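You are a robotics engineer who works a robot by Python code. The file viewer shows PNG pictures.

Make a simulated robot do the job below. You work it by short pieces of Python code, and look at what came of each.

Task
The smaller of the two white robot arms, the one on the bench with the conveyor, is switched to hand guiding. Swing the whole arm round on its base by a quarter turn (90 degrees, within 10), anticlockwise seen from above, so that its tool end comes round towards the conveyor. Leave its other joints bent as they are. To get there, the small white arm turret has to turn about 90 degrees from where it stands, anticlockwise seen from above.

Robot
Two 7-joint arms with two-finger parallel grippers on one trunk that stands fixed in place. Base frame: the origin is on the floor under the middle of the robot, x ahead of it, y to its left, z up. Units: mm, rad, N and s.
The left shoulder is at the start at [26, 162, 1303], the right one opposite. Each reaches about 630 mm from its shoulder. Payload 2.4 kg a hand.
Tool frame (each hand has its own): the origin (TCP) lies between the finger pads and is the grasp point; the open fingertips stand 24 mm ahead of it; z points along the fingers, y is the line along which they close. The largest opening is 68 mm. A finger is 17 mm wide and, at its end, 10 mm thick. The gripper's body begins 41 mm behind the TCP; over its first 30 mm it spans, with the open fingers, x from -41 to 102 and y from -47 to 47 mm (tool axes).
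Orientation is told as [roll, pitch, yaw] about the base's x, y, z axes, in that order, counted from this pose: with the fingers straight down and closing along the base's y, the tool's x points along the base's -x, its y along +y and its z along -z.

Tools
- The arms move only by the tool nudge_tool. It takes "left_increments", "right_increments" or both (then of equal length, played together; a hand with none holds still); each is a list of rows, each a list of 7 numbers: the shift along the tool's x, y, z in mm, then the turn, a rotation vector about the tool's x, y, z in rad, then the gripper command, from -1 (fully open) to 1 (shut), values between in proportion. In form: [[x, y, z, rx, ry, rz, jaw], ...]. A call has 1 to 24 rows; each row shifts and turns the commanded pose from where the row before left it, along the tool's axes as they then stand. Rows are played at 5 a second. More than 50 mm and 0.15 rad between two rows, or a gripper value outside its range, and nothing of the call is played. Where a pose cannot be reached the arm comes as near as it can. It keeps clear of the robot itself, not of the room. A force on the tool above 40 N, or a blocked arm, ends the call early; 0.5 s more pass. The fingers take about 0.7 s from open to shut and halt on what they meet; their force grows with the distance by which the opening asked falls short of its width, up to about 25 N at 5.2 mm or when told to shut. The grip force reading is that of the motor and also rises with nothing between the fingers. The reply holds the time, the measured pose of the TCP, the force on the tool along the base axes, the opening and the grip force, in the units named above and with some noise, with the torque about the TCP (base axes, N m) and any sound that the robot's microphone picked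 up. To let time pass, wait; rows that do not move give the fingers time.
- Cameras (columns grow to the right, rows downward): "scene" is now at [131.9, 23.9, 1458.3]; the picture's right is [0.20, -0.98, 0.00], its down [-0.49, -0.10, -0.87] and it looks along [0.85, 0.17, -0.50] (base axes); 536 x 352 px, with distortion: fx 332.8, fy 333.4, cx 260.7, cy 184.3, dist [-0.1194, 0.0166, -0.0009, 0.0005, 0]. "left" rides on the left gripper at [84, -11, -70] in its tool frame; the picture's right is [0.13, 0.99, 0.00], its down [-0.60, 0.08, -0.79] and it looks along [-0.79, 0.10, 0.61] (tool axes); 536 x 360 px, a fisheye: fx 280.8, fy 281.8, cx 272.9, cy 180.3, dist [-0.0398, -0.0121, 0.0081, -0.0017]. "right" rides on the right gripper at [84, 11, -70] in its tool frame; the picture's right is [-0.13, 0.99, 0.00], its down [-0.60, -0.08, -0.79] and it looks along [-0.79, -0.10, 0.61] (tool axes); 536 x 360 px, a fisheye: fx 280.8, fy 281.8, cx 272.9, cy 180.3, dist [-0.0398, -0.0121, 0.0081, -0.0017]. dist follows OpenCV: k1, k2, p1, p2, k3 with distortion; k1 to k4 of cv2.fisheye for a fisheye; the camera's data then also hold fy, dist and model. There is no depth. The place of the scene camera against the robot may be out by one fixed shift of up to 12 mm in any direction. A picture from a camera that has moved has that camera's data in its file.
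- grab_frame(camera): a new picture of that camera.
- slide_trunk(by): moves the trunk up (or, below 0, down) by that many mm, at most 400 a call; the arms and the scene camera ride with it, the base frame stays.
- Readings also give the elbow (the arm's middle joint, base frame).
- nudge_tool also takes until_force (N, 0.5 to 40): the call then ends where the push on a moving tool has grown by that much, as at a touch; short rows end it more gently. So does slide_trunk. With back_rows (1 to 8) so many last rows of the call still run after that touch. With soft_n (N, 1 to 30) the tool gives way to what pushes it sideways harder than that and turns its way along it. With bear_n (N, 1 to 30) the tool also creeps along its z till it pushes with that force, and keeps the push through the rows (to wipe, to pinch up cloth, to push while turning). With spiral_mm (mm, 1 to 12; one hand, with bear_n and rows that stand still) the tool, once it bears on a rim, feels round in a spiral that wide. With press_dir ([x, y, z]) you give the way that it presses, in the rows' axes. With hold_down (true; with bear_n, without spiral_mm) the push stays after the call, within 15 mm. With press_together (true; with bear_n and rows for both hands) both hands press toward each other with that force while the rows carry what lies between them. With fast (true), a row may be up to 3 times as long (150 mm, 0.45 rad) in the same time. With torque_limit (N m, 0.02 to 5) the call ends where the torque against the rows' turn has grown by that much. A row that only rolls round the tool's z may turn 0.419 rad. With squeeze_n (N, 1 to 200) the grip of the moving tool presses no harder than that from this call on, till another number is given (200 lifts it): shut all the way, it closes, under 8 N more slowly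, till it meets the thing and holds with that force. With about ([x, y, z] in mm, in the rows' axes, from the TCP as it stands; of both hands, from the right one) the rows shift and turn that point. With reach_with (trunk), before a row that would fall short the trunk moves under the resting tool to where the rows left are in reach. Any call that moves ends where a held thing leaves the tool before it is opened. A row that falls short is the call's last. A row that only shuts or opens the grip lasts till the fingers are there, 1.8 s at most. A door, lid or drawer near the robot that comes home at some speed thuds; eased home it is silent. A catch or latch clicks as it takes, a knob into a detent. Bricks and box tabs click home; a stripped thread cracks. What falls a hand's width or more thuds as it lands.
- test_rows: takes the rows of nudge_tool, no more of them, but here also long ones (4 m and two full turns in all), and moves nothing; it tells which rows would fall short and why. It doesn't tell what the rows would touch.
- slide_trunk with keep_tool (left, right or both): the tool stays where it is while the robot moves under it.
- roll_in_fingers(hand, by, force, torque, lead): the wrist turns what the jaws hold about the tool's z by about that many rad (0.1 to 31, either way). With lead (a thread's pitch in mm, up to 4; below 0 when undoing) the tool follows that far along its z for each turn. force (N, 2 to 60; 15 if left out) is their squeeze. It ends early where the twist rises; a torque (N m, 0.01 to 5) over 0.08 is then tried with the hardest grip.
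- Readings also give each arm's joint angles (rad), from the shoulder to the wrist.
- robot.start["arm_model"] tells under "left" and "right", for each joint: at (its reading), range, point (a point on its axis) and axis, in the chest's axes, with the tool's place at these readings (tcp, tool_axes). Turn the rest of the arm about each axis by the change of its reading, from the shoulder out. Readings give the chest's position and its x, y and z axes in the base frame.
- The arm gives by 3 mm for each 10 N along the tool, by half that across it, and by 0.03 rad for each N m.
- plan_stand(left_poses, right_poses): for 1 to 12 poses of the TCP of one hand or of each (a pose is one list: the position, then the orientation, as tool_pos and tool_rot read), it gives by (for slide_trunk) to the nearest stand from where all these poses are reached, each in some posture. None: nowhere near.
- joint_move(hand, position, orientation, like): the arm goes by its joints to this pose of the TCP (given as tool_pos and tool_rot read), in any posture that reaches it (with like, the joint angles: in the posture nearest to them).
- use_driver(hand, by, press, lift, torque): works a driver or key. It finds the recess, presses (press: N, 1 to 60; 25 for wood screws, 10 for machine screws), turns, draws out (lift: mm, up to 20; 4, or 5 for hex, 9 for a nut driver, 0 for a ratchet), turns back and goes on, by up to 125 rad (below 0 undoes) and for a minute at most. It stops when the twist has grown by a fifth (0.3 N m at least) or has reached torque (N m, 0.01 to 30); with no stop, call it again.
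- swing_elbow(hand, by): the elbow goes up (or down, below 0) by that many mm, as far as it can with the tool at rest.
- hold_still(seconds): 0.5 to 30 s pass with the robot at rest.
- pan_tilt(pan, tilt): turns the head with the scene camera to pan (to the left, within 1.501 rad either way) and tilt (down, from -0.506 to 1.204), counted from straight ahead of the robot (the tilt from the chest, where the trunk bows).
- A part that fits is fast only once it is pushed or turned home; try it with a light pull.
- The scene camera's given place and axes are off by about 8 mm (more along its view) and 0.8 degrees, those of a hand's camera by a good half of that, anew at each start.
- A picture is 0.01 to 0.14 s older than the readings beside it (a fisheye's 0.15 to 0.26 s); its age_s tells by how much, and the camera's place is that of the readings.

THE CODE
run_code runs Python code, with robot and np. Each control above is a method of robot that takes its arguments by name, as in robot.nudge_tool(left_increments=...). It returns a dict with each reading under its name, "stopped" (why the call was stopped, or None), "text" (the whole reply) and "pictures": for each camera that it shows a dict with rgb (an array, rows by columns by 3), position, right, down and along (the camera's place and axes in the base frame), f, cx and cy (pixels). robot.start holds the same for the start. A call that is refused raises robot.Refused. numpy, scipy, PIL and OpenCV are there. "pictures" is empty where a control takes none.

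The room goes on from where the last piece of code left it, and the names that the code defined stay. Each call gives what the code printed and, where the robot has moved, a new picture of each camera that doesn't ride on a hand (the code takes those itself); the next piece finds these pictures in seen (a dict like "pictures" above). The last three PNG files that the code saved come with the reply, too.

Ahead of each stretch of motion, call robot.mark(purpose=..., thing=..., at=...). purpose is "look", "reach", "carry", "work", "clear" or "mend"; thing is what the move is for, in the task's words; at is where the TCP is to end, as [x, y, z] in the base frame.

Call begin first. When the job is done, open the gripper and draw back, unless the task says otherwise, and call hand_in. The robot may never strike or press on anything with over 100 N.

Request:
begin()

```text
The code runs in /workdir/runs/start0.
time_s: 0.0
left_tool_pos: [334.0, 307.6, 1367.6]
left_tool_rot: [0.0, 0.0, 0.0]
left_force: [-0.1, 0.4, -0.9]
left_torque: [0.02, -0.02, -0.04]
left_opening: 67.9
left_grip_force: 0.0
left_joint angles: [-0.391, 2.36, 0.632, 1.227, 2.232, -1.841, 0.164]
left_elbow: [120.5, 319.8, 1459.2]
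right_tool_pos: [276.7, -34.8, 1471.2]
right_tool_rot: [0.002, 0.0, -0.002]
right_force: [-0.5, 0.9, 0.8]
right_torque: [0.03, 0.02, 0.03]
right_opening: 67.9
right_grip_force: 0.2
right_joint angles: [2.798, 0.094, -2.149, 0.965, -0.4, 2.007, -2.367]
right_elbow: [129.5, -162.8, 1521.2]
trunk travel left (down, up): [-516.0, 333.0]
chest position: [10.7, 1.1, 1303.7]
chest axes: [[0.9996, -0.0003, -0.0295], [0.0002, 1.0, -0.0017], [0.0295, 0.0017, 0.9996]]
head pan, tilt: [0.197, 0.52]
at 0 s; pictures: scene
```

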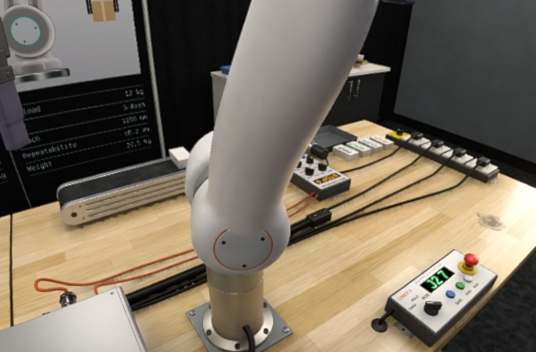

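```python
from PIL import Image
import cv2, json
print(robot.start.keys())
print(robot.start['arm_model'])
def save(p,name,scale=2):
    im=Image.fromarray(p['rgb']); im=im.resize((im.width*scale,im.height*scale),Image.LANCZOS); im.save(name)
def info(p): return {k:v for k,v in p.items() if k!='rgb'}
pics={}
for c in ['left','right','scene']:
    r=robot.grab_frame(camera=c); p=r['pictures'][c]; pics[c+'0']=p
    save(p,c+'0.png'); print(c,info(p))
```

```text
dict_keys(['stopped', 'text', 'time_s', 'left_tool_pos', 'left_tool_rot', 'left_force', 'left_torque', 'left_opening', 'left_grip_force', 'left_joint angles', 'left_elbow', 'right_tool_pos', 'right_tool_rot', 'right_force', 'right_torque', 'right_opening', 'right_grip_force', 'right_joint angles', 'right_elbow', 'trunk travel left (down, up)', 'chest position', 'chest axes', 'head pan, tilt', 'pictures', 'arm_model'])
{'left': {'at': [-0.39078, 2.35986, 0.63251, 1.22714, 2.2321, -1.84115, 0.16493], 'range': [[-1.15192, 2.96706], [-0.40143, 2.56563], [-2.56563, 2.56563], [0.03491, 2.51327], [-2.86234, 2.86234], [-2.00713, 2.00713], [-3.00197, 3.00197]], 'point': [[15.2, 98.9, 0.4], [15.2, 160.1, 0.5], [34.4, 210.6, 47.7], [103.0, 317.3, 160.1], [168.1, 327.2, 196.7], [309.5, 303.5, 241.4], [311.3, 303.7, 186.4]], 'axis': [[0.0, -1.0, -0.0017], [0.926, 0.0007, -0.3775], [-0.2679, -0.7034, -0.6584], [0.3329, 0.5737, -0.7484], [-0.9415, 0.158, -0.2977], [-0.163, -0.9866, -0.0082], [-0.0328, -0.0029, 0.9995]], 'slides': [False, False, False, False, False, False, False], 'tcp': [314.9, 304.0, 75.4], 'tool_axes': [[-0.9995, -0.0009, -0.0328], [-0.001, 1.0, 0.0029], [0.0328, 0.0029, -0.9995]]}, 'right': {'at': [2.79706, 0.09442, -2.1485, 0.96482, -0.40003, 2.00643, -2.36702], 'range': [[-1.15192, 2.96706], [-0.40143, 2.56563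], [-2.56563, 2.56563], [0.03491, 2.51327], [-2.86234, 2.86234], [-2.00713, 2.00713], [-3.00197, 3.00197]], 'point': [[15.2, -103.3, 0.1], [15.2, -164.4, 0.0], [39.1, -171.3, 67.3], [109.0, -165.5, 221.6], [152.9, -135.4, 274.9], [248.2, -40.6, 342.0], [250.0, -40.4, 287.0]], 'axis': [[0.0, -1.0, -0.0017], [0.9425, 0.0006, -0.3343], [0.3328, -0.0959, 0.9381], [-0.7724, 0.543, 0.3295], [0.6342, 0.6311, 0.4466], [-0.6979, 0.7159, -0.0205], [0.034, 0.0045, -0.9994]], 'slides': [False, False, False, False, False, False, False], 'tcp': [253.8, -39.9, 176.1], 'tool_axes': [[-0.9994, 0.0017, -0.034], [0.0015, 1.0, 0.0045], [0.034, 0.0045, -0.9994]]}}
left {'position': array([ 250.3,  296.3, 1436.2]), 'right': array([-1.301e-01,  9.915e-01,  1.000e-04]), 'down': array([0.6034, 0.0792, 0.7936]), 'along': array([ 0.7868,  0.1034, -0.6085]), 'f': 280.8, 'cx': 272.9, 'cy': 180.3, 'fy': 281.8, 'dist': array([-0.0398, -0.0121,  0.0081, -0.0017]), 'model': 'fisheye', 'age_s': 0.2}
right {'position': array([ 192.2,  -24.5, 1540.8]), 'right': array([1.316e-01, 9.913e-01, 4.000e-04]), 'down': array([ 0.6032, -0.0805,  0.7935]), 'along': array([ 0.7867, -0.1042, -0.6086]), 'f': 280.8, 'cx': 272.9, 'cy': 180.3, 'fy': 281.8, 'dist': array([-0.0398, -0.0121,  0.0081, -0.0017]), 'model': 'fisheye', 'age_s': 0.198}
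scene {'position': array([ 131.9,   23.9, 1458.3]), 'right': array([ 1.954e-01, -9.807e-01,  9.000e-04]), 'down': array([-0.4913, -0.0987, -0.8654]), 'along': array([ 0.8488,  0.1687, -0.5011]), 'f': 332.8, 'cx': 260.7, 'cy': 184.3, 'fy': 333.4, 'dist': array([-0.1194,  0.0166, -0.0009,  0.0005,  0.    ]), 'model': 'radial', 'age_s': 0.03}
at 0 s; pictures: left0.png, right0.png, scene0.png
```

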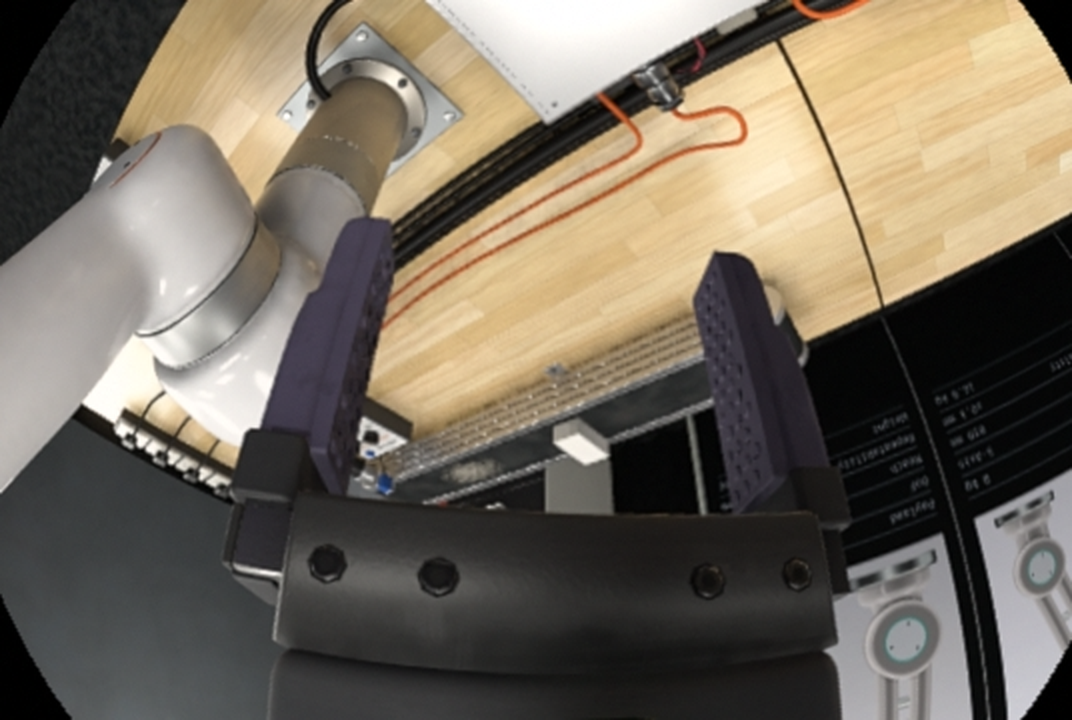

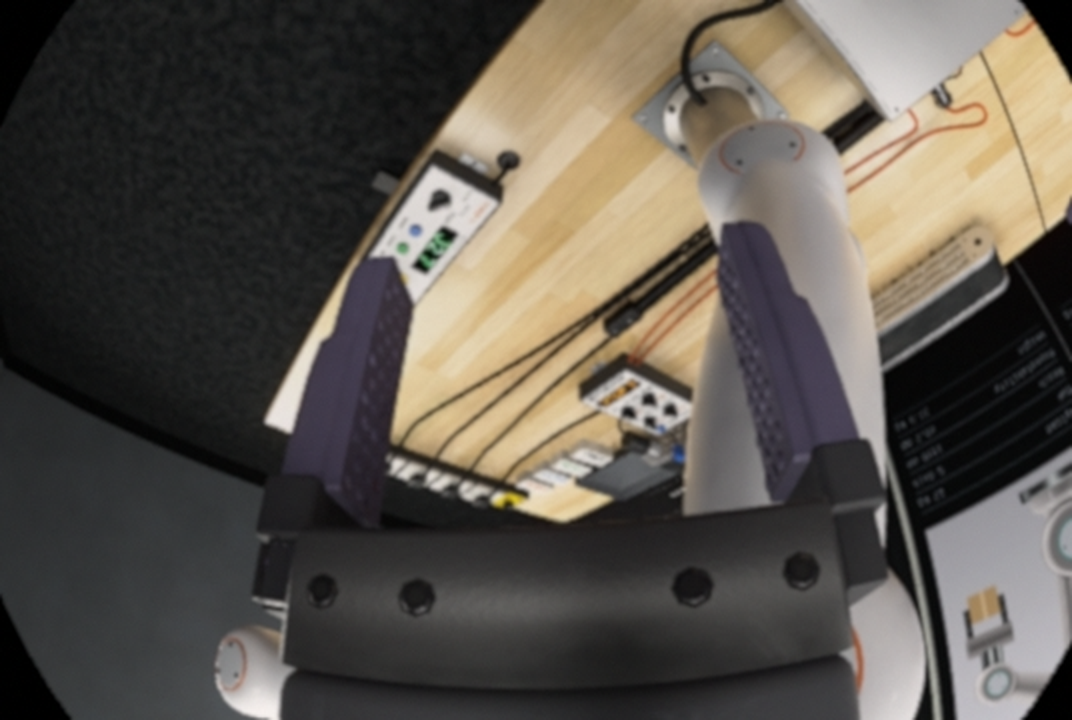

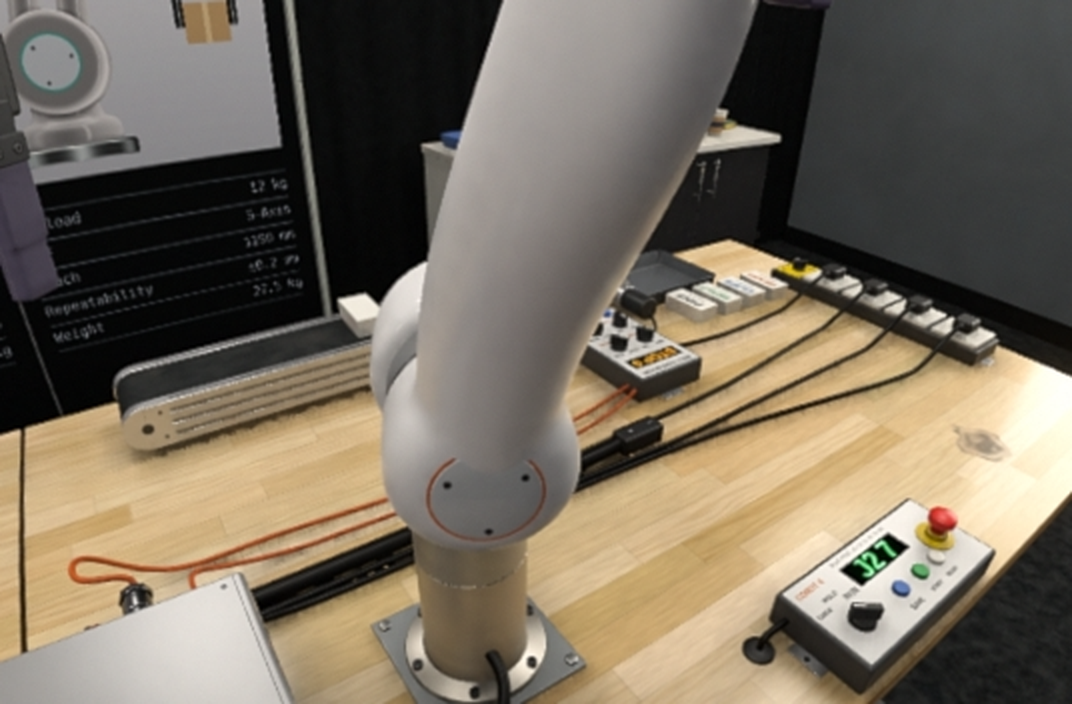

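```python
robot.mark(purpose="look",thing="small white robot arm",at=[276.7,-34.8,1471.2])
r=robot.pan_tilt(pan=-0.25,tilt=-0.1); print(r['text'])
r=robot.grab_frame(camera='scene'); p=r['pictures']['scene']; pics['s1']=p; save(p,'s1.png'); print(info(p))
```

```text
time_s: 1.4
left_tool_pos: [334.2, 308.0, 1367.9]
left_tool_rot: [-0.002, 0.002, 0.002]
left_force: [-0.1, 0.3, 0.5]
left_torque: [0.0, 0.03, 0.03]
left_opening: 67.9
left_grip_force: 0.1
left_joint angles: [-0.393, 2.361, 0.634, 1.222, 2.232, -1.843, 0.162]
left_elbow: [118.1, 319.3, 1457.8]
right_tool_pos: [277.0, -34.3, 1471.1]
right_tool_rot: [0.001, 0.0, -0.002]
right_force: [0.3, -0.8, 0.0]
right_torque: [-0.01, -0.01, -0.02]
right_opening: 67.9
right_grip_force: 0.1
right_joint angles: [2.796, 0.091, -2.149, 0.96, -0.4, 2.009, -2.368]
right_elbow: [126.1, -161.2, 1521.8]
trunk travel left (down, up): [-516.0, 333.0]
chest position: [10.7, 1.0, 1303.7]
chest axes: [[0.9996, 0.0, -0.0295], [0.0, 1.0, -0.0016], [0.0295, 0.0016, 0.9996]]
head pan, tilt: [-0.251, -0.098]
{'position': array([ 130.3,  -24.7, 1528.6]), 'right': array([-0.2486, -0.9686,  0.0025]), 'down': array([ 0.0916, -0.0261, -0.9955]), 'along': array([ 0.9643, -0.2472,  0.0953]), 'f': 332.8, 'cx': 260.7, 'cy': 184.3, 'fy': 333.4, 'dist': array([-0.1194,  0.0166, -0.0009,  0.0005,  0.    ]), 'model': 'radial', 'age_s': 0.043}
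at 1 s; pictures: scene, s1.png
```

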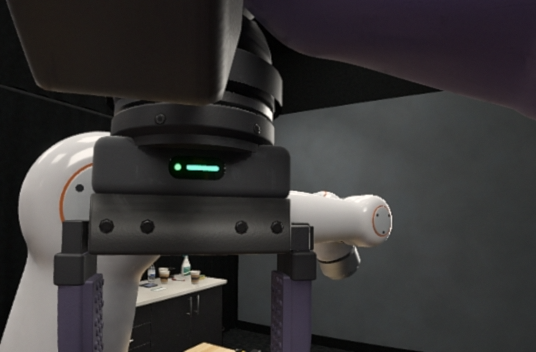

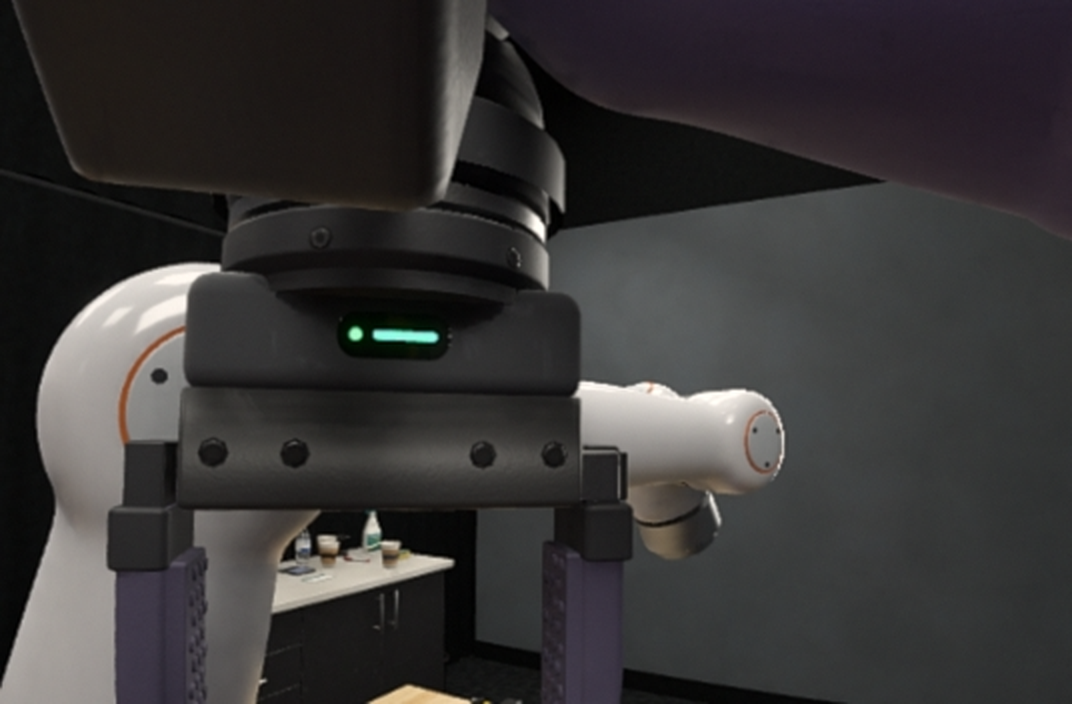

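```python
def Kmat(p): return np.array([[p['f'],0,p['cx']],[0,p['fy'],p['cy']],[0,0,1.]])
def Rcam(p): return np.stack([p['right'],p['down'],p['along']],1)
def ray(p,uv):
    a=np.array(uv,float).reshape(1,1,2)
    if p['model']=='fisheye': n=cv2.fisheye.undistortPoints(a,Kmat(p),np.array(p['dist']))
    else: n=cv2.undistortPointsIter(a,Kmat(p),np.array(p['dist']),None,None,(3,100,1e-9))
    d=Rcam(p)@np.array([*n.ravel(),1]); return np.array(p['position']),d/np.linalg.norm(d)
def proj(p,X):
    X=np.atleast_2d(np.array(X,float)); c=(X-p['position'])@Rcam(p)
    if p['model']=='fisheye':
        rr=np.hypot(c[:,0],c[:,1]); th=np.arctan2(rr,c[:,2]); k=p['dist']
        td=th*(1+k[0]*th**2+k[1]*th**4+k[2]*th**6+k[3]*th**8)
        return np.stack([p['f']*td*c[:,0]/rr+p['cx'],p['fy']*td*c[:,1]/rr+p['cy']],1)
    u,_=cv2.projectPoints(c.reshape(-1,1,3),np.zeros(3),np.zeros(3),Kmat(p),np.array(p['dist']))
    return u.reshape(-1,2)
def tri(obs):
    A=np.zeros((3,3));b=np.zeros(3)
    for p,uv in obs:
        o,d=ray(p,uv);M=np.eye(3)-np.outer(d,d);A+=M;b+=M@o
    X=np.linalg.solve(A,b)
    return X,[np.round(proj(p,X)[0]-uv,1) for p,uv in obs]
def onz(p,uv,z):
    o,d=ray(p,uv); return o+d*(z-o[2])/d[2]
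from PIL import ImageDraw
def crop(p,box,name,s=6,pts=None):
    im=Image.fromarray(p['rgb']).crop(box); im=im.resize((im.width*s,im.height*s),Image.BICUBIC)
    d=ImageDraw.Draw(im)
    for x in range((box[0]//10+1)*10,box[2],10):
        X=(x-box[0]+.5)*s; d.line([X,0,X,8],fill='cyan'); d.text((X-8,9),str(x),fill='cyan')
    for y in range((box[1]//10+1)*10,box[3],10):
        Y=(y-box[1]+.5)*s; d.line([0,Y,8,Y],fill='cyan'); d.text((10,Y-5),str(y),fill='cyan')
    if pts is not None:
        for u,v in pts:
            X=(u-box[0]+.5)*s;Y=(v-box[1]+.5)*s; d.ellipse([X-2,Y-2,X+2,Y+2],fill='lime')
    im.save(name)
crop(pics['left0'],(30,0,250,150),'a.png',5)
crop(pics['right0'],(300,10,470,130),'b.png',6)
crop(pics['scene0'],(170,210,320,352),'c.png',6)
```

```text
at 1 s; pictures: a.png, b.png, c.png
```

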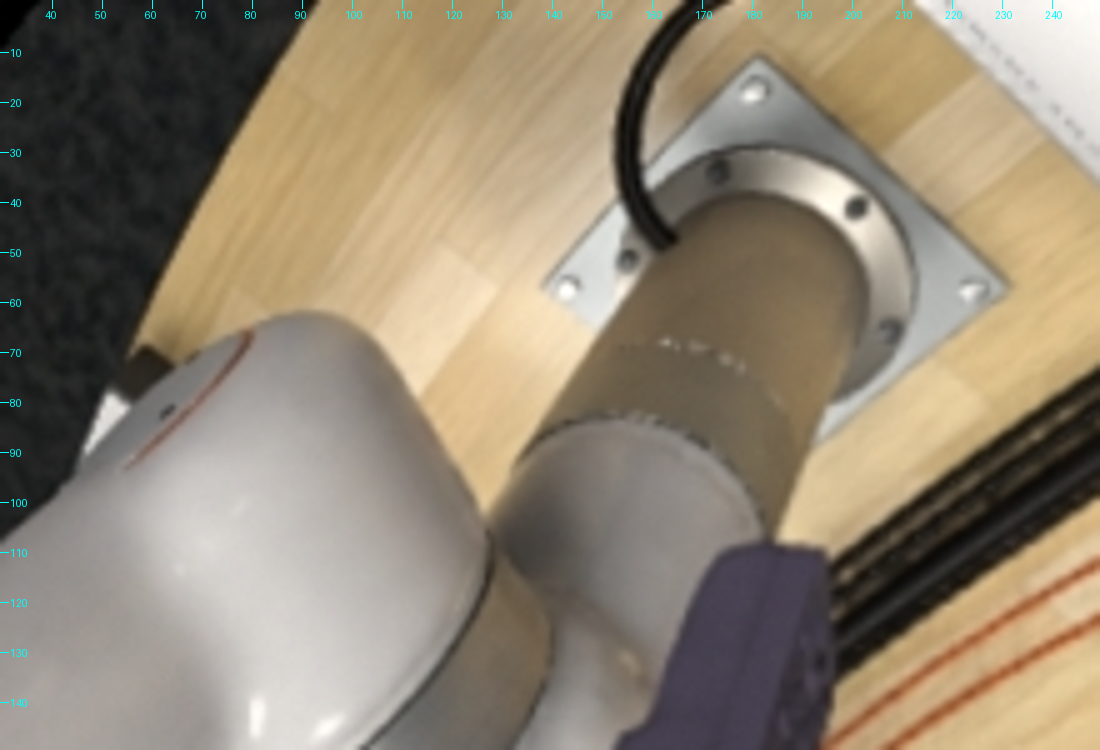

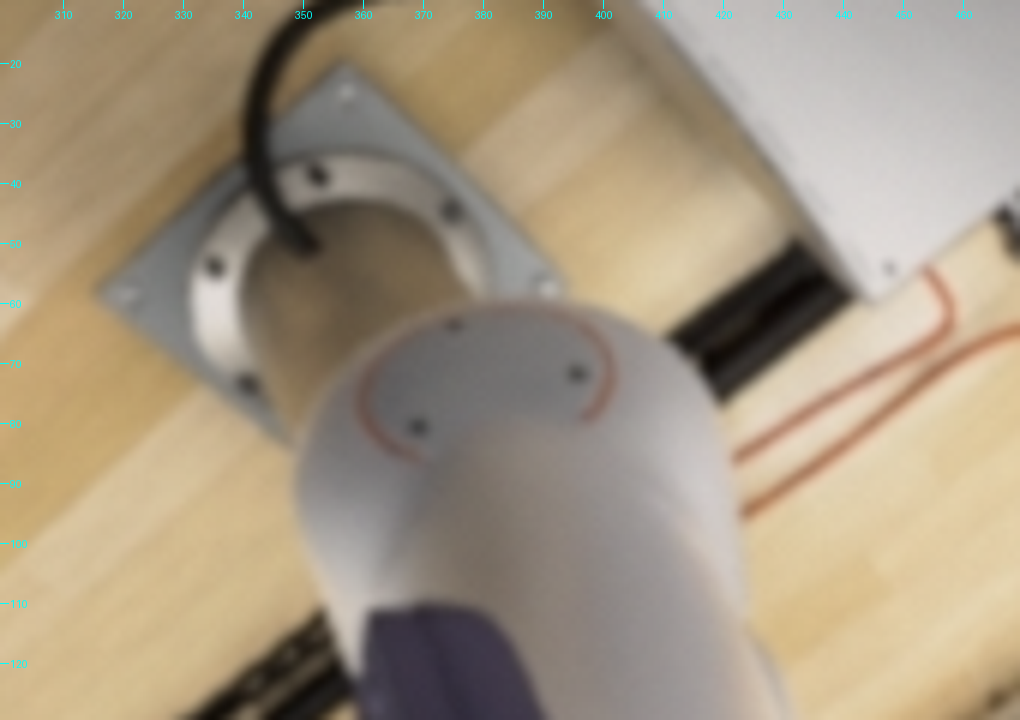

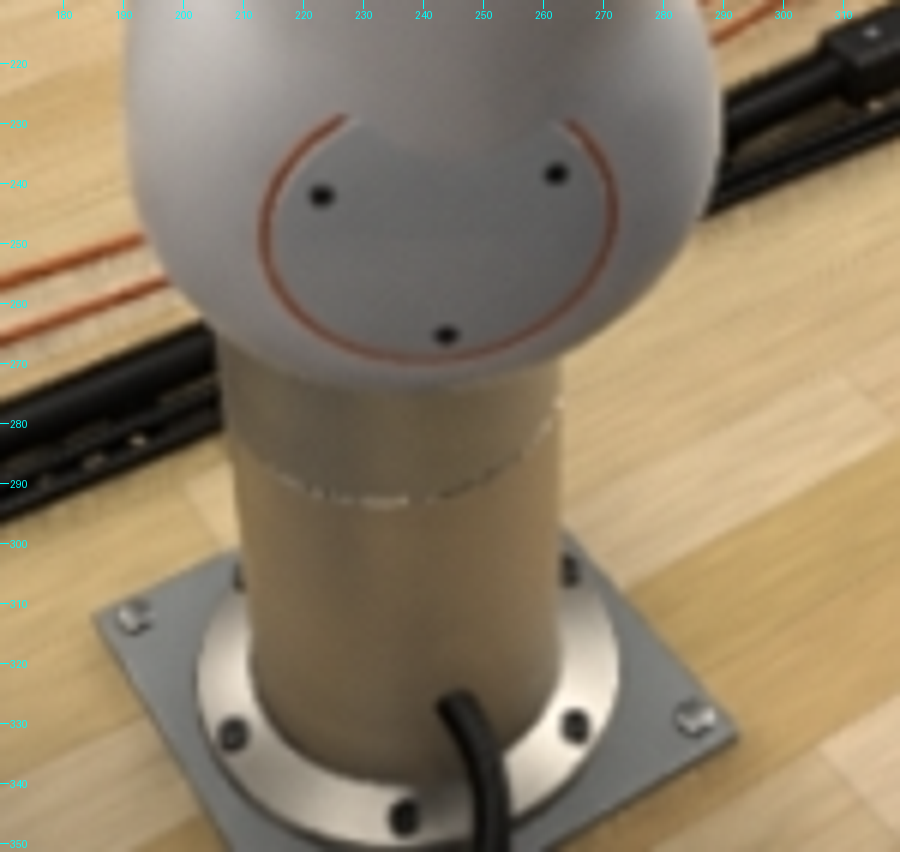

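```python
np.set_printoptions(suppress=True,precision=2)
L,R_,S=pics['left0'],pics['right0'],pics['scene0']
O={'A':[(L,(180.4,17.6)),(R_,(357.5,25))],
'B':[(L,(143,57.2)),(R_,(321,58.5)),(S,(285.3,329))],
'C':[(L,(224.2,57.6)),(R_,(390.3,57)),(S,(191.6,312))],
'f1':[(L,(173,33.8)),(R_,(352.5,38.7)),(S,(236.7,345.7))],
'f2':[(L,(155,51.3)),(R_,(335.4,53.8)),(S,(265.3,330.5))],
'f3':[(L,(200.6,41)),(R_,(374.7,44.5)),(S,(208.2,332))],
'f4':[(L,(207.6,66)),(S,(209.5,305.5))],
'f5':[(R_,(340.7,73.5)),(S,(264.3,304.5))],
's1':[(R_,(375.3,63.5)),(S,(243.7,265.2)),(L,(68,71))],
's2':[(R_,(395.6,71.7)),(S,(223,242)),(L,(63,81.7))],
's3':[(R_,(369.2,80.5)),(S,(262.2,238.5))]}
P={}
for k,o in O.items():
    P[k],e=tri(o); print(k,P[k],e)
crop(pics['right0'],(90,290,170,360),'a.png',10)
crop(pics['right0'],(400,250,490,360),'b.png',8)
crop(pics['s1'],(280,170,410,300),'c.png',7)
```

```text
A [434.84 141.96 919.98] [array([ 0. , -0.1]), array([0., 0.])]
B [525.01  52.42 919.73] [array([ 0.3, -0.4]), array([ 0.7, -0.1]), array([ 1.2, -0.3])]
C [520.43 233.81 927.25] [array([ 0.3, -0.3]), array([ 1.3, -0. ]), array([2. , 0.1])]
f1 [466.25 129.65 930.74] [array([ 0.4, -0.2]), array([ 1. , -0.4]), array([ 1.9, -0.5])]
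f2 [506.87  87.02 930.54] [array([0.2, 0.1]), array([ 0.8, -0.5]), array([ 1.4, -0.3])]
f3 [481.69 186.45 932.23] [array([ 0.4, -0.3]), array([ 1.2, -0.3]), array([ 2.2, -0.4])]
f4 [532.09 202.83 943.43] [array([ 0.3, -0.8]), array([ 0.4, -0.8])]
f5 [578.05 103.54 913.02] [array([0.6, 0.2]), array([0.6, 0.4])]
s1 [ 379.4    91.12 1211.69] [array([0.2, 0.2]), array([-0. ,  0.7]), array([-0.2,  0.4])]
s2 [ 372.84  109.33 1244.47] [array([0.6, 0.2]), array([0.3, 1.5]), array([-0.4,  1.1])]
s3 [ 383.95   72.22 1247.79] [array([0.2, 0.1]), array([0.2, 0.1])]
at 1 s; pictures: a.png, b.png, c.png
```

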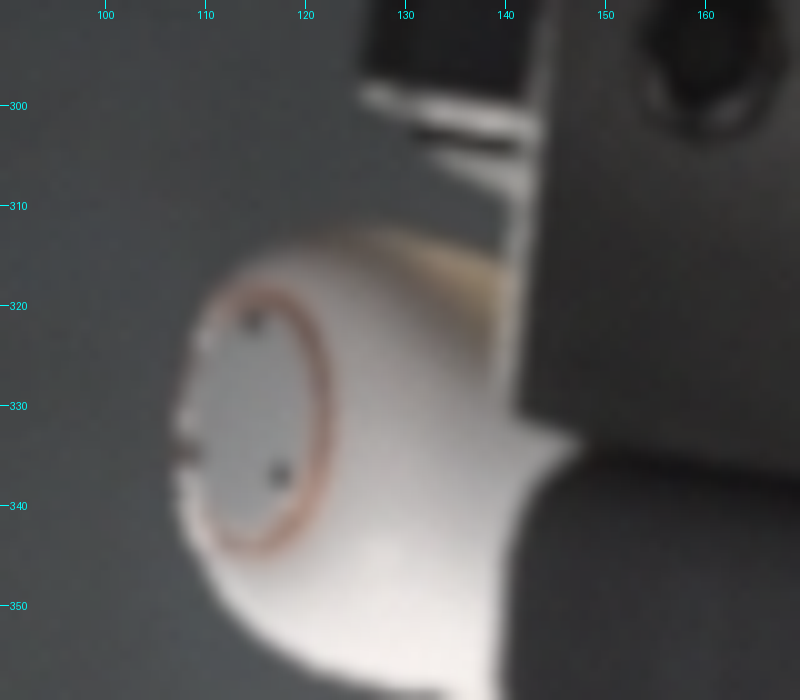

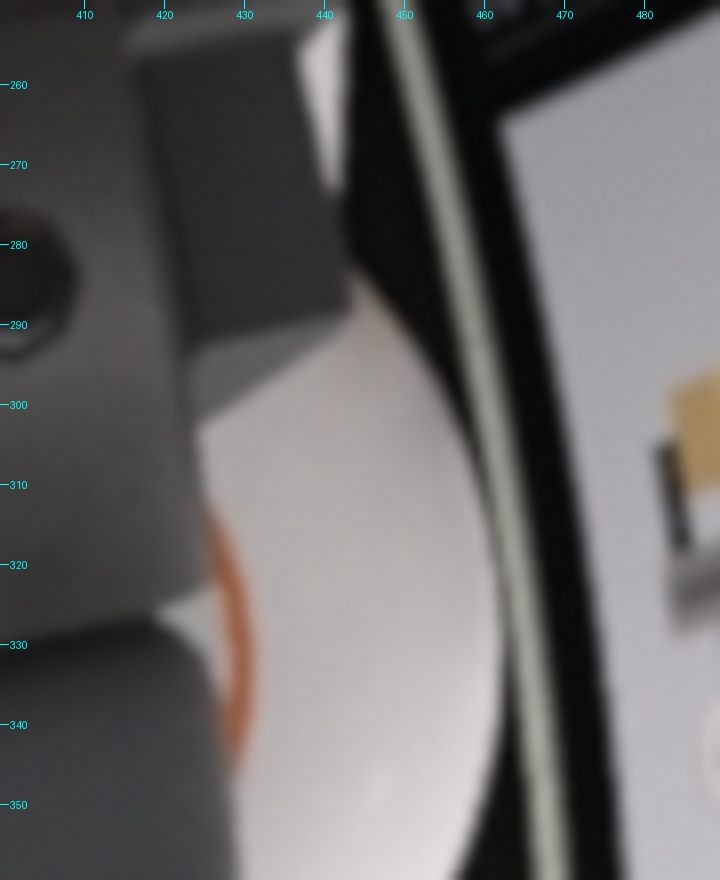

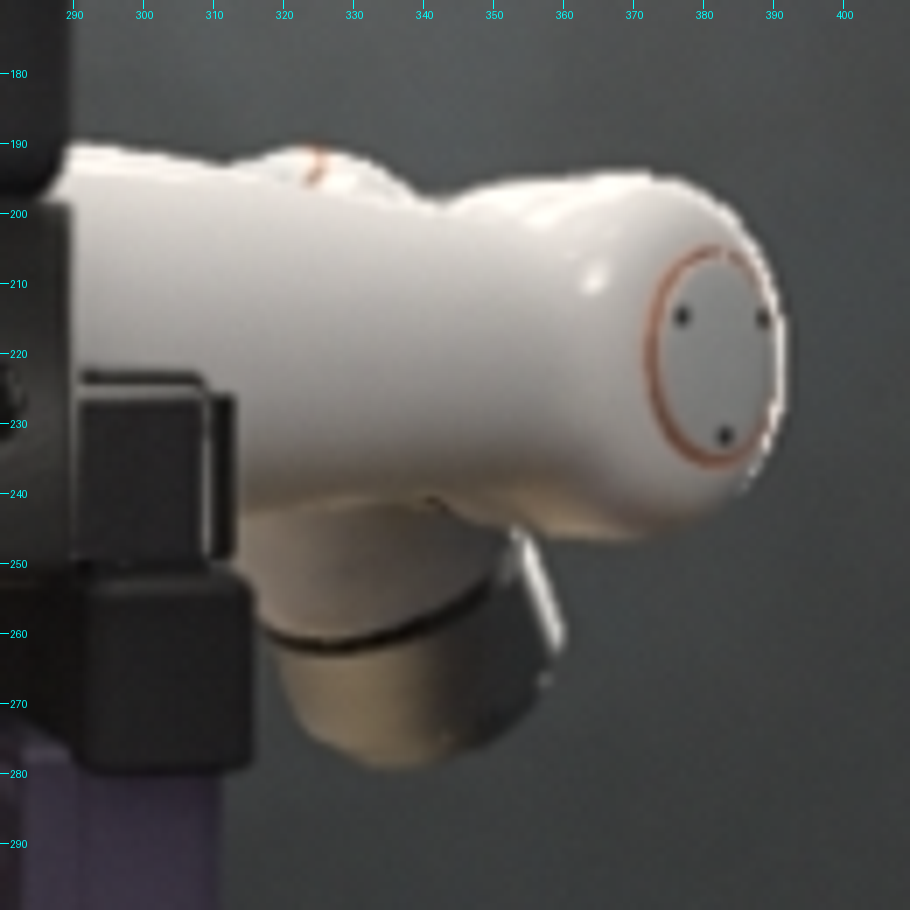

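```python
S1=pics['s1']
for a,b in [((114.7,321.4),(383,231.7)),((117.5,337),(377,214.6)),((108,335),(388.6,215))]:
    print(tri([(R_,a),(S1,b)]))
C0=np.array([522.7,143.1,0])
cap=(P['s1']+P['s2']+P['s3'])/3
n=cap-C0;n[2]=0;print(np.linalg.norm(n));n/=np.linalg.norm(n);u=np.array([-n[1],n[0],0]);print(n,u,np.degrees(np.arctan2(u[1],u[0])))
def onoff(p,uv,off):
    o,d=ray(p,uv);t=(off-(o-C0)@n)/(d@n);X=o+t*d;return X,np.array([(X-C0)@u,off,X[2]]),t
for off in [80,100,120,153,170]:
    print('wristcap',onoff(S1,(382.5,220.5),off))
for off in [130,153,170]:
    print('elbowscrew',onoff(S1,(79.5,187.8),off))
for off in [0,30,60]:
    print('tool',onoff(S1,(340,268),off))
crop(S1,(0,110,200,352),'a.png',4)
crop(S,(360,230,510,352),'b.png',6)
```

```text
(array([ 561.98, -324.87, 1507.03]), [array([ 0.5, -1. ]), array([ 0.3, -1.3])])
(array([ 558.03, -312.16, 1532.44]), [array([ 0.4, -1. ]), array([ 0.3, -1.3])])
(array([ 556.89, -331.71, 1532.62]), [array([ 0.5, -1.5]), array([ 0.3, -1.8])])
153.14486555798254
[-0.94 -0.34  0.  ] [ 0.34 -0.94  0.  ] -70.06703869109043
wristcap (array([ 621.95, -365.24, 1520.84]), array([ 511.72,   80.  , 1520.84]), np.float64(598.1172722317))
wristcap (array([ 593.54, -345.56, 1521.29]), array([ 483.53,  100.  , 1521.29]), np.float64(563.5538700493036))
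wristcap (array([ 565.13, -325.88, 1521.74]), array([ 455.35,  120.  , 1521.74]), np.float64(528.9904678669071))
wristcap (array([ 518.25, -293.41, 1522.48]), array([ 408.84,  153.  , 1522.48]), np.float64(471.9608542659531))
wristcap (array([ 494.1 , -276.68, 1522.86]), array([ 384.88,  170.  , 1522.86]), np.float64(442.58196241091616))
elbowscrew (array([ 417.03,   53.17, 1550.05]), array([  48.51,  130.  , 1550.05]), np.float64(297.8873877943997))
elbowscrew (array([ 394.76,   47.12, 1548.38]), array([  46.61,  153.  , 1548.38]), np.float64(274.7484411970642))
elbowscrew (array([ 378.29,   42.65, 1547.15]), array([  45.2 ,  170.  , 1547.15]), np.float64(257.6457415381641))
tool (array([ 690.43, -319.42, 1433.27]), array([ 491.99,    0.  , 1433.27]), np.float64(640.0710683714886))
tool (array([ 650.99, -298.67, 1439.98]), array([ 459.04,   30.  , 1439.98]), np.float64(595.0060725926774))
tool (array([ 611.56, -277.92, 1446.7 ]), array([ 426.09,   60.  , 1446.7 ]), np.float64(549.9410768138662))
at 1 s; pictures: a.png, b.png
```

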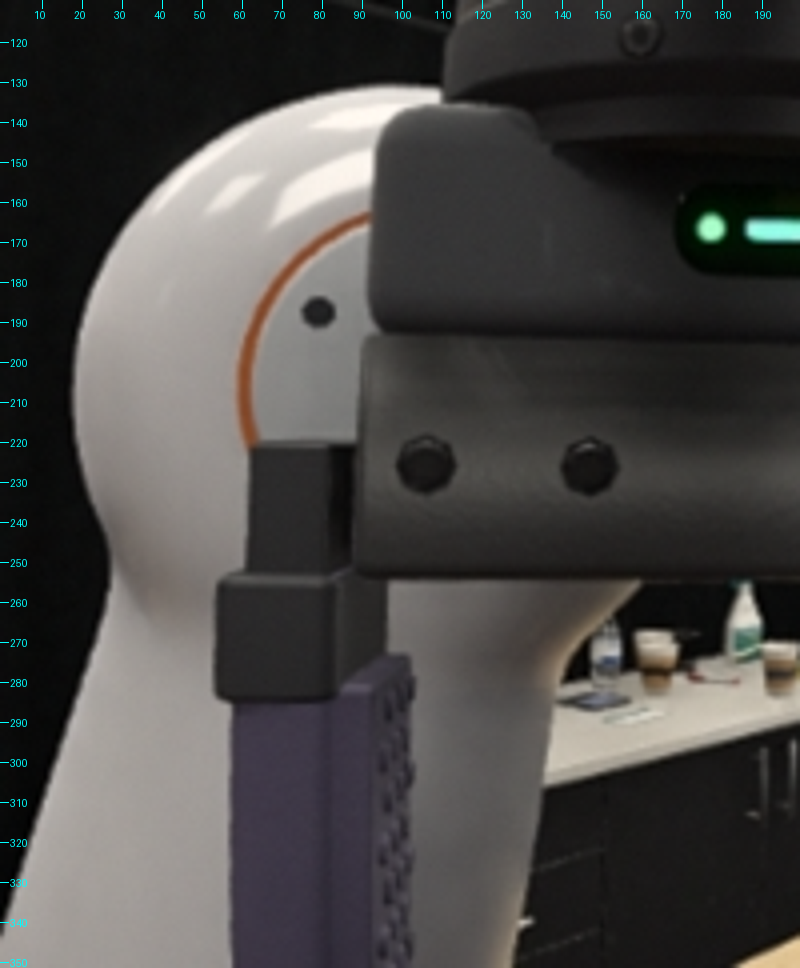

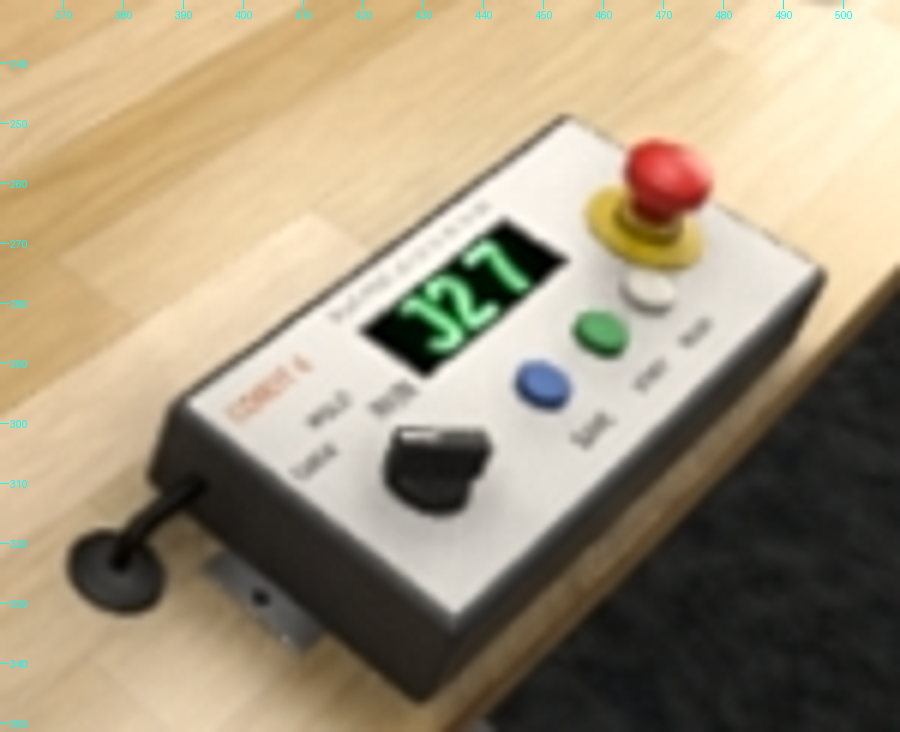

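```python
robot.mark(purpose="look",thing="small white arm turret and its display",at=[334,308,1368])
r=robot.pan_tilt(pan=0.15,tilt=0.62)
r=robot.grab_frame(camera='scene'); p=r['pictures']['scene']; pics['s2']=p; S2=p
def circ(off,rad,zc=1234.6,N=60,n_=None,u_=None):
    n_=n if n_ is None else n_; u_=u if u_ is None else u_
    t=np.linspace(0,2*np.pi,N,endpoint=False)
    return C0+off*n_+np.outer(rad*np.cos(t),u_)+np.outer(zc+rad*np.sin(t),[0,0,1])
pts=np.vstack([circ(153,30),circ(130,52),circ(70,52),circ(45,52)])
crop(L,(0,30,220,250),'a.png',5,proj(L,pts))
crop(S2,(130,90,350,350),'b.png',4,proj(S2,pts))
crop(S2,(340,190,490,320),'c.png',6)
print(info(S2))
```

```text
{'position': array([ 128.9,   18.3, 1447.8]), 'right': array([ 0.15, -0.99,  0.  ]), 'down': array([-0.58, -0.09, -0.81]), 'along': array([ 0.8 ,  0.12, -0.58]), 'f': 332.8, 'cx': 260.7, 'cy': 184.3, 'fy': 333.4, 'dist': array([-0.12,  0.02, -0.  ,  0.  ,  0.  ]), 'model': 'radial', 'age_s': 0.027}
at 3 s; pictures: scene, a.png, b.png, c.png
```

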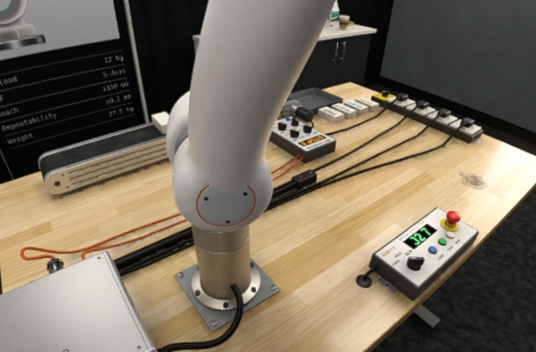

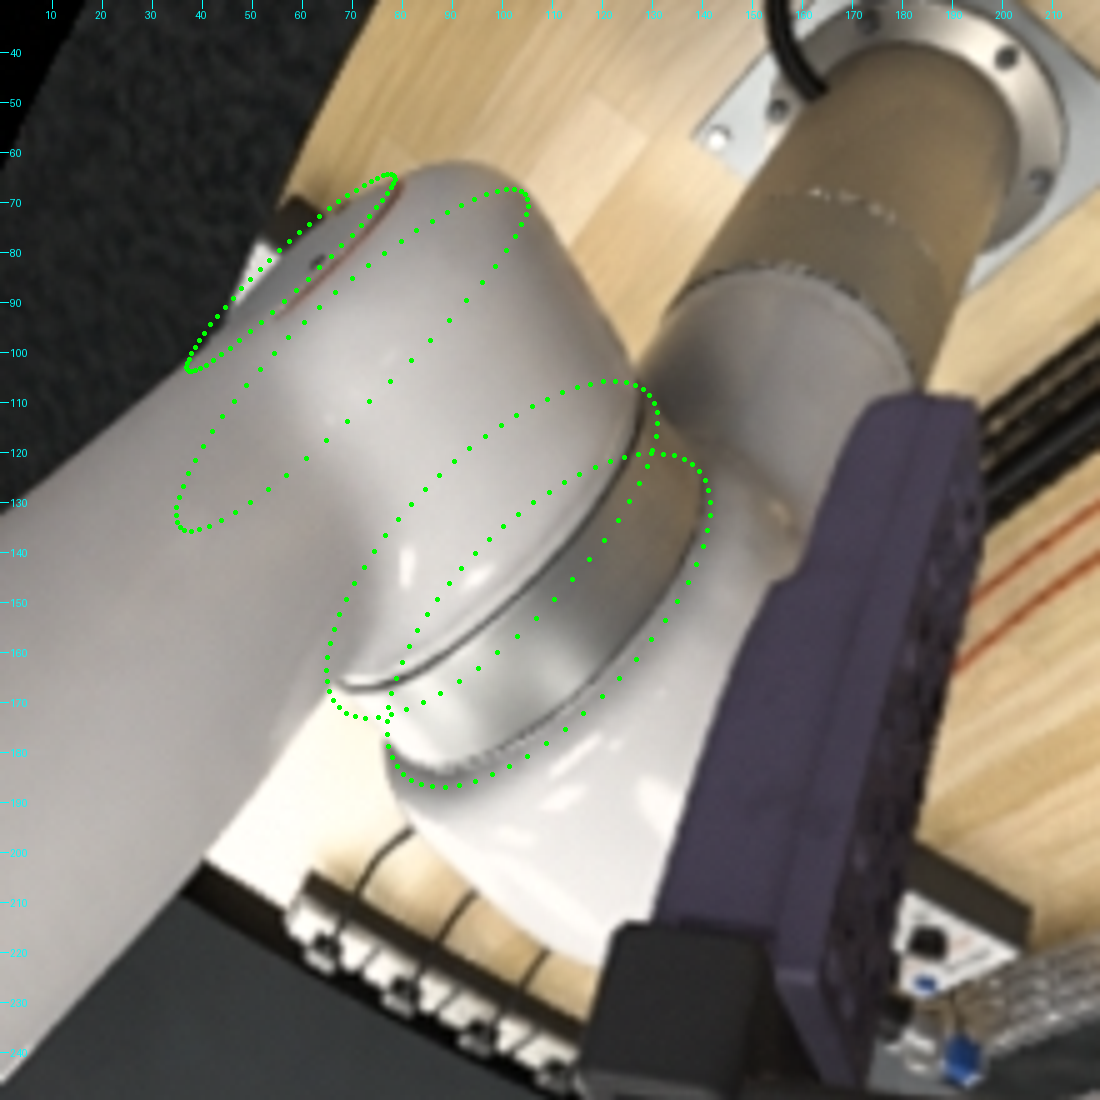

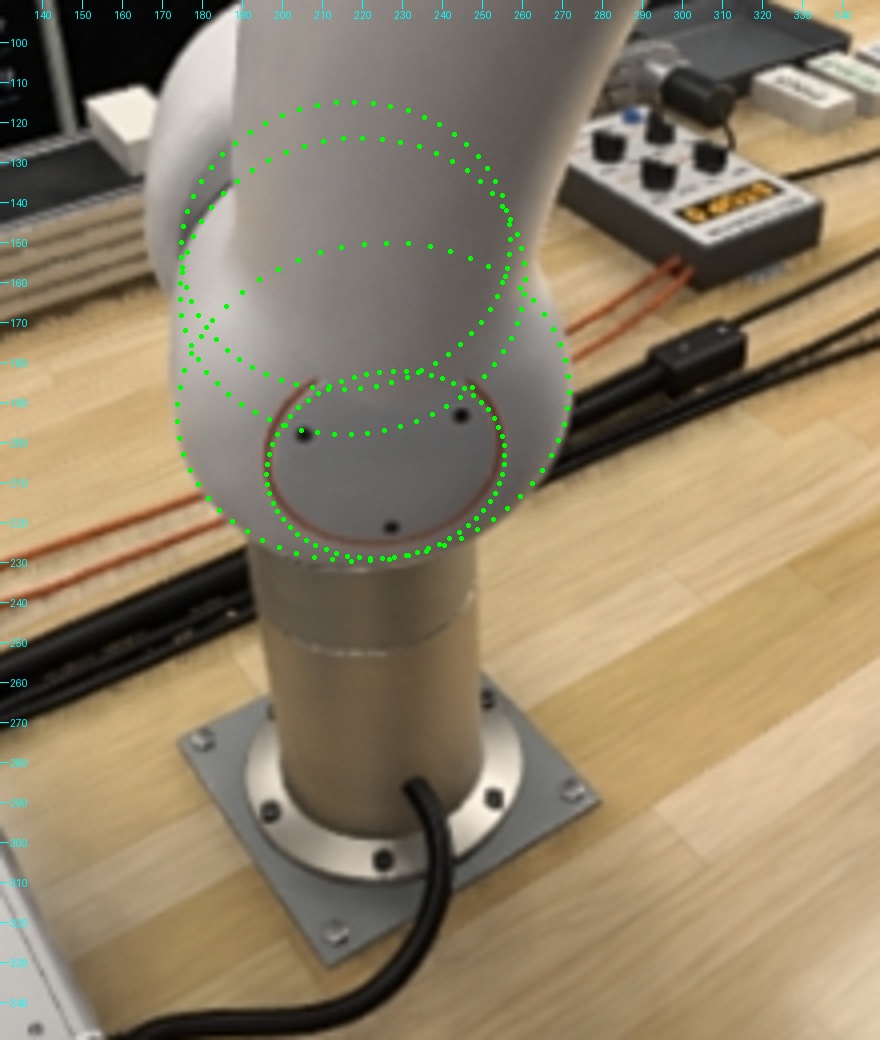

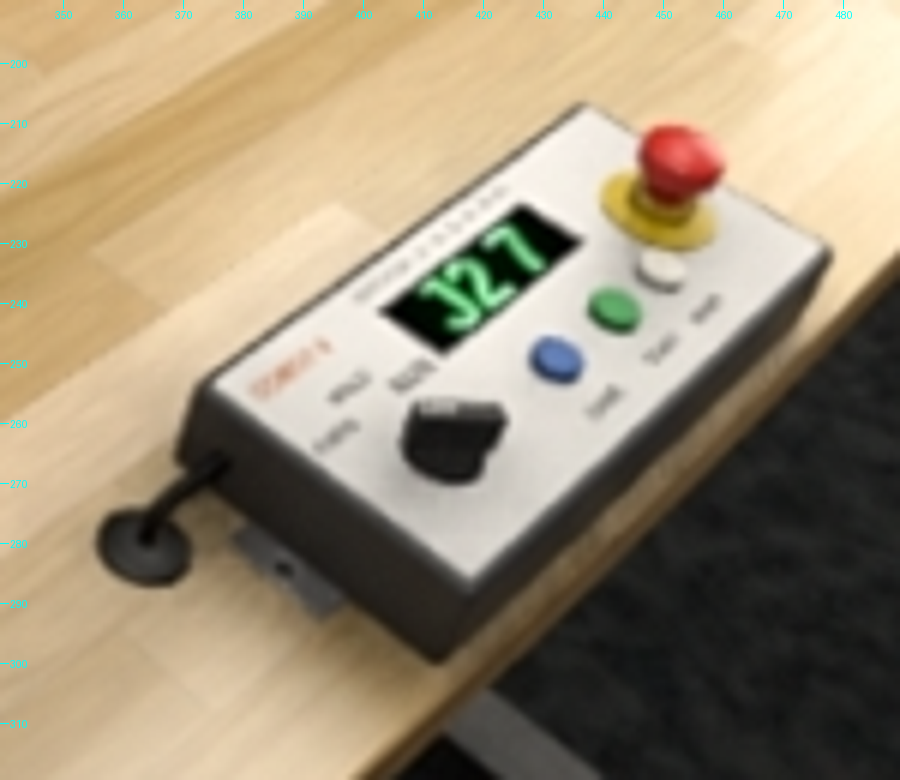

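```python
from scipy.spatial.transform import Rotation as Ro, Slerp
R0=np.diag([-1.,1,-1])
def Rrpy(a): return Ro.from_euler('xyz',a).as_matrix()@R0
def rpy(R): return Ro.from_matrix(R@R0.T).as_euler('xyz')
def rows_from(p0,Rr,poses,jaws):
    rows=[];p=np.array(p0,float);R=Rr
    for (q,Q),j in zip(poses,jaws):
        rows.append([*map(float,R.T@(q-p)),*map(float,Ro.from_matrix(R.T@Q).as_rotvec()),float(j)]);p,R=q,Q
    return rows
PITCH=np.radians(-72)
def pushpose(phi,gap=0,off=115,zc=1235,C=C0):
    # phi: heading of the small arm (deg); fingertips at the back of its shoulder drum
    a=np.radians(phi);uu=np.array([np.cos(a),np.sin(a),0]);nn=np.array([uu[1],-uu[0],0])
    psi=np.radians(-62+(phi+70)*(70/90))
    R=Rrpy([0,PITCH,psi])
    tip=C+off*nn-(52+gap)*uu+[0,0,zc-4]
    return tip-24*R[:,2],R
st=robot.grab_frame(camera='left'); print(st.keys())
cur=r
p0=np.array(cur['left_tool_pos']);Rr=Rrpy(cur['left_tool_rot'])
pe,Re=pushpose(-70,30); print(pe,rpy(Re))
pm,_=pushpose(-70,110)
N=14
sl=Slerp([0,1],Ro.from_matrix([Rr,Re]))
ts=np.linspace(0,1,N+1)[1:]
app=[((1-t)**2*p0+2*t*(1-t)*(pm+[0,0,10])+t*t*pe,sl(t).as_matrix()) for t in ts]
rows=rows_from(p0,Rr,app,np.clip(np.linspace(-1,2.5,N+1)[1:],-1,1))
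print(np.array(rows))
print(robot.test_rows(left_increments=rows)['text'])
arc=[pushpose(f) for f in np.linspace(-70,25,10)]
print([ (a[0],rpy(a[1])) for a in arc])
print(robot.test_rows(left_increments=rows_from(p0,Rr,app+arc,[1]*24)))
```

```text
dict_keys(['stopped', 'text', 'taken', 'pictures'])
Traceback (most recent call last):
  File "code7", line 21, in <module>
    p0=np.array(cur['left_tool_pos']);Rr=Rrpy(cur['left_tool_rot'])
                ~~~^^^^^^^^^^^^^^^^^
KeyError: 'left_tool_pos'
at 3 s; pictures: none, as the robot has not moved
```

```python
cur=robot.start
p0=np.array(cur['left_tool_pos']);Rr=Rrpy(cur['left_tool_rot'])
pe,Re=pushpose(-70,30); print(pe,rpy(Re))
pm,_=pushpose(-70,110)
N=14
sl=Slerp([0,1],Ro.from_matrix([Rr,Re]))
ts=np.linspace(0,1,N+1)[1:]
app=[((1-t)**2*p0+2*t*(1-t)*(pm+[0,0,10])+t*t*pe,sl(t).as_matrix()) for t in ts]
rows=rows_from(p0,Rr,app,np.clip(np.linspace(-1,2.5,N+1)[1:],-1,1))
print(np.array(rows))
print(robot.test_rows(left_increments=rows)['text'])
arc=[pushpose(f) for f in np.linspace(-70,25,10)]
for a in arc: print(a[0],rpy(a[1]))
print(robot.test_rows(left_increments=rows_from(p0,Rr,app+arc,[1]*24)))
```

```text
[ 375.87  200.98 1238.42] [ 0.   -1.26 -1.08]
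[[-2.14 -4.72 16.47  0.05 -0.08  0.07 -0.75]
 [-1.33 -4.29 15.73  0.05 -0.08  0.07 -0.5 ]
 [-0.68 -3.99 14.96  0.05 -0.08  0.07 -0.25]
 [-0.2  -3.78 14.18  0.05 -0.08  0.07  0.  ]
 [ 0.13 -3.66 13.43  0.05 -0.08  0.07  0.25]
 [ 0.29 -3.59 12.72  0.05 -0.08  0.07  0.5 ]
 [ 0.3  -3.55 12.1   0.05 -0.08  0.07  0.75]
 [ 0.17 -3.51 11.56  0.05 -0.08  0.07  1.  ]
 [-0.08 -3.46 11.13  0.05 -0.08  0.07  1.  ]
 [-0.43 -3.37 10.83  0.05 -0.08  0.07  1.  ]
 [-0.86 -3.22 10.65  0.05 -0.08  0.07  1.  ]
 [-1.33 -2.98 10.61  0.05 -0.08  0.07  1.  ]
 [-1.82 -2.65 10.7   0.05 -0.08  0.07  1.  ]
 [-2.3  -2.21 10.92  0.05 -0.08  0.07  1.  ]]
every row is in reach
[ 386.13  172.79 1238.42] [ 0.   -1.26 -1.08]
[ 383.75  147.83 1238.42] [ 0.   -1.26 -0.94]
[ 385.89  122.97 1238.42] [-0.   -1.26 -0.8 ]
[ 392.44   99.   1238.42] [ 0.   -1.26 -0.65]
[ 403.16   76.71 1238.42] [ 0.   -1.26 -0.51]
[ 417.67   56.81 1238.42] [ 0.   -1.26 -0.37]
[ 435.44   39.95 1238.42] [-0.   -1.26 -0.22]
[ 455.87   26.64 1238.42] [-0.   -1.26 -0.08]
[ 478.25   17.3  1238.42] [ 0.   -1.26  0.06]
[ 501.84   12.2  1238.42] [ 0.   -1.26  0.21]
{'stopped': None, 'text': 'left hand would fall short: row 20, 21, 22, 23, 24 (row 20: joint 2, 5 at its end (1 is at the shoulder); short by 27.0 mm and 0.157 rad; another posture of the arm reaches the last pose; with reach_with the robot looks for a place from which the rows are in reach)', 'left hand would fall short': 'row 20, 21, 22, 23, 24 (row 20: joint 2, 5 at its end (1 is at the shoulder); short by 27.0 mm and 0.157 rad; another posture of the arm reaches the last pose; with reach_with the robot looks for a place from which the rows are in reach)', 'pictures': {}}
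at 3 s; pictures: scene
```

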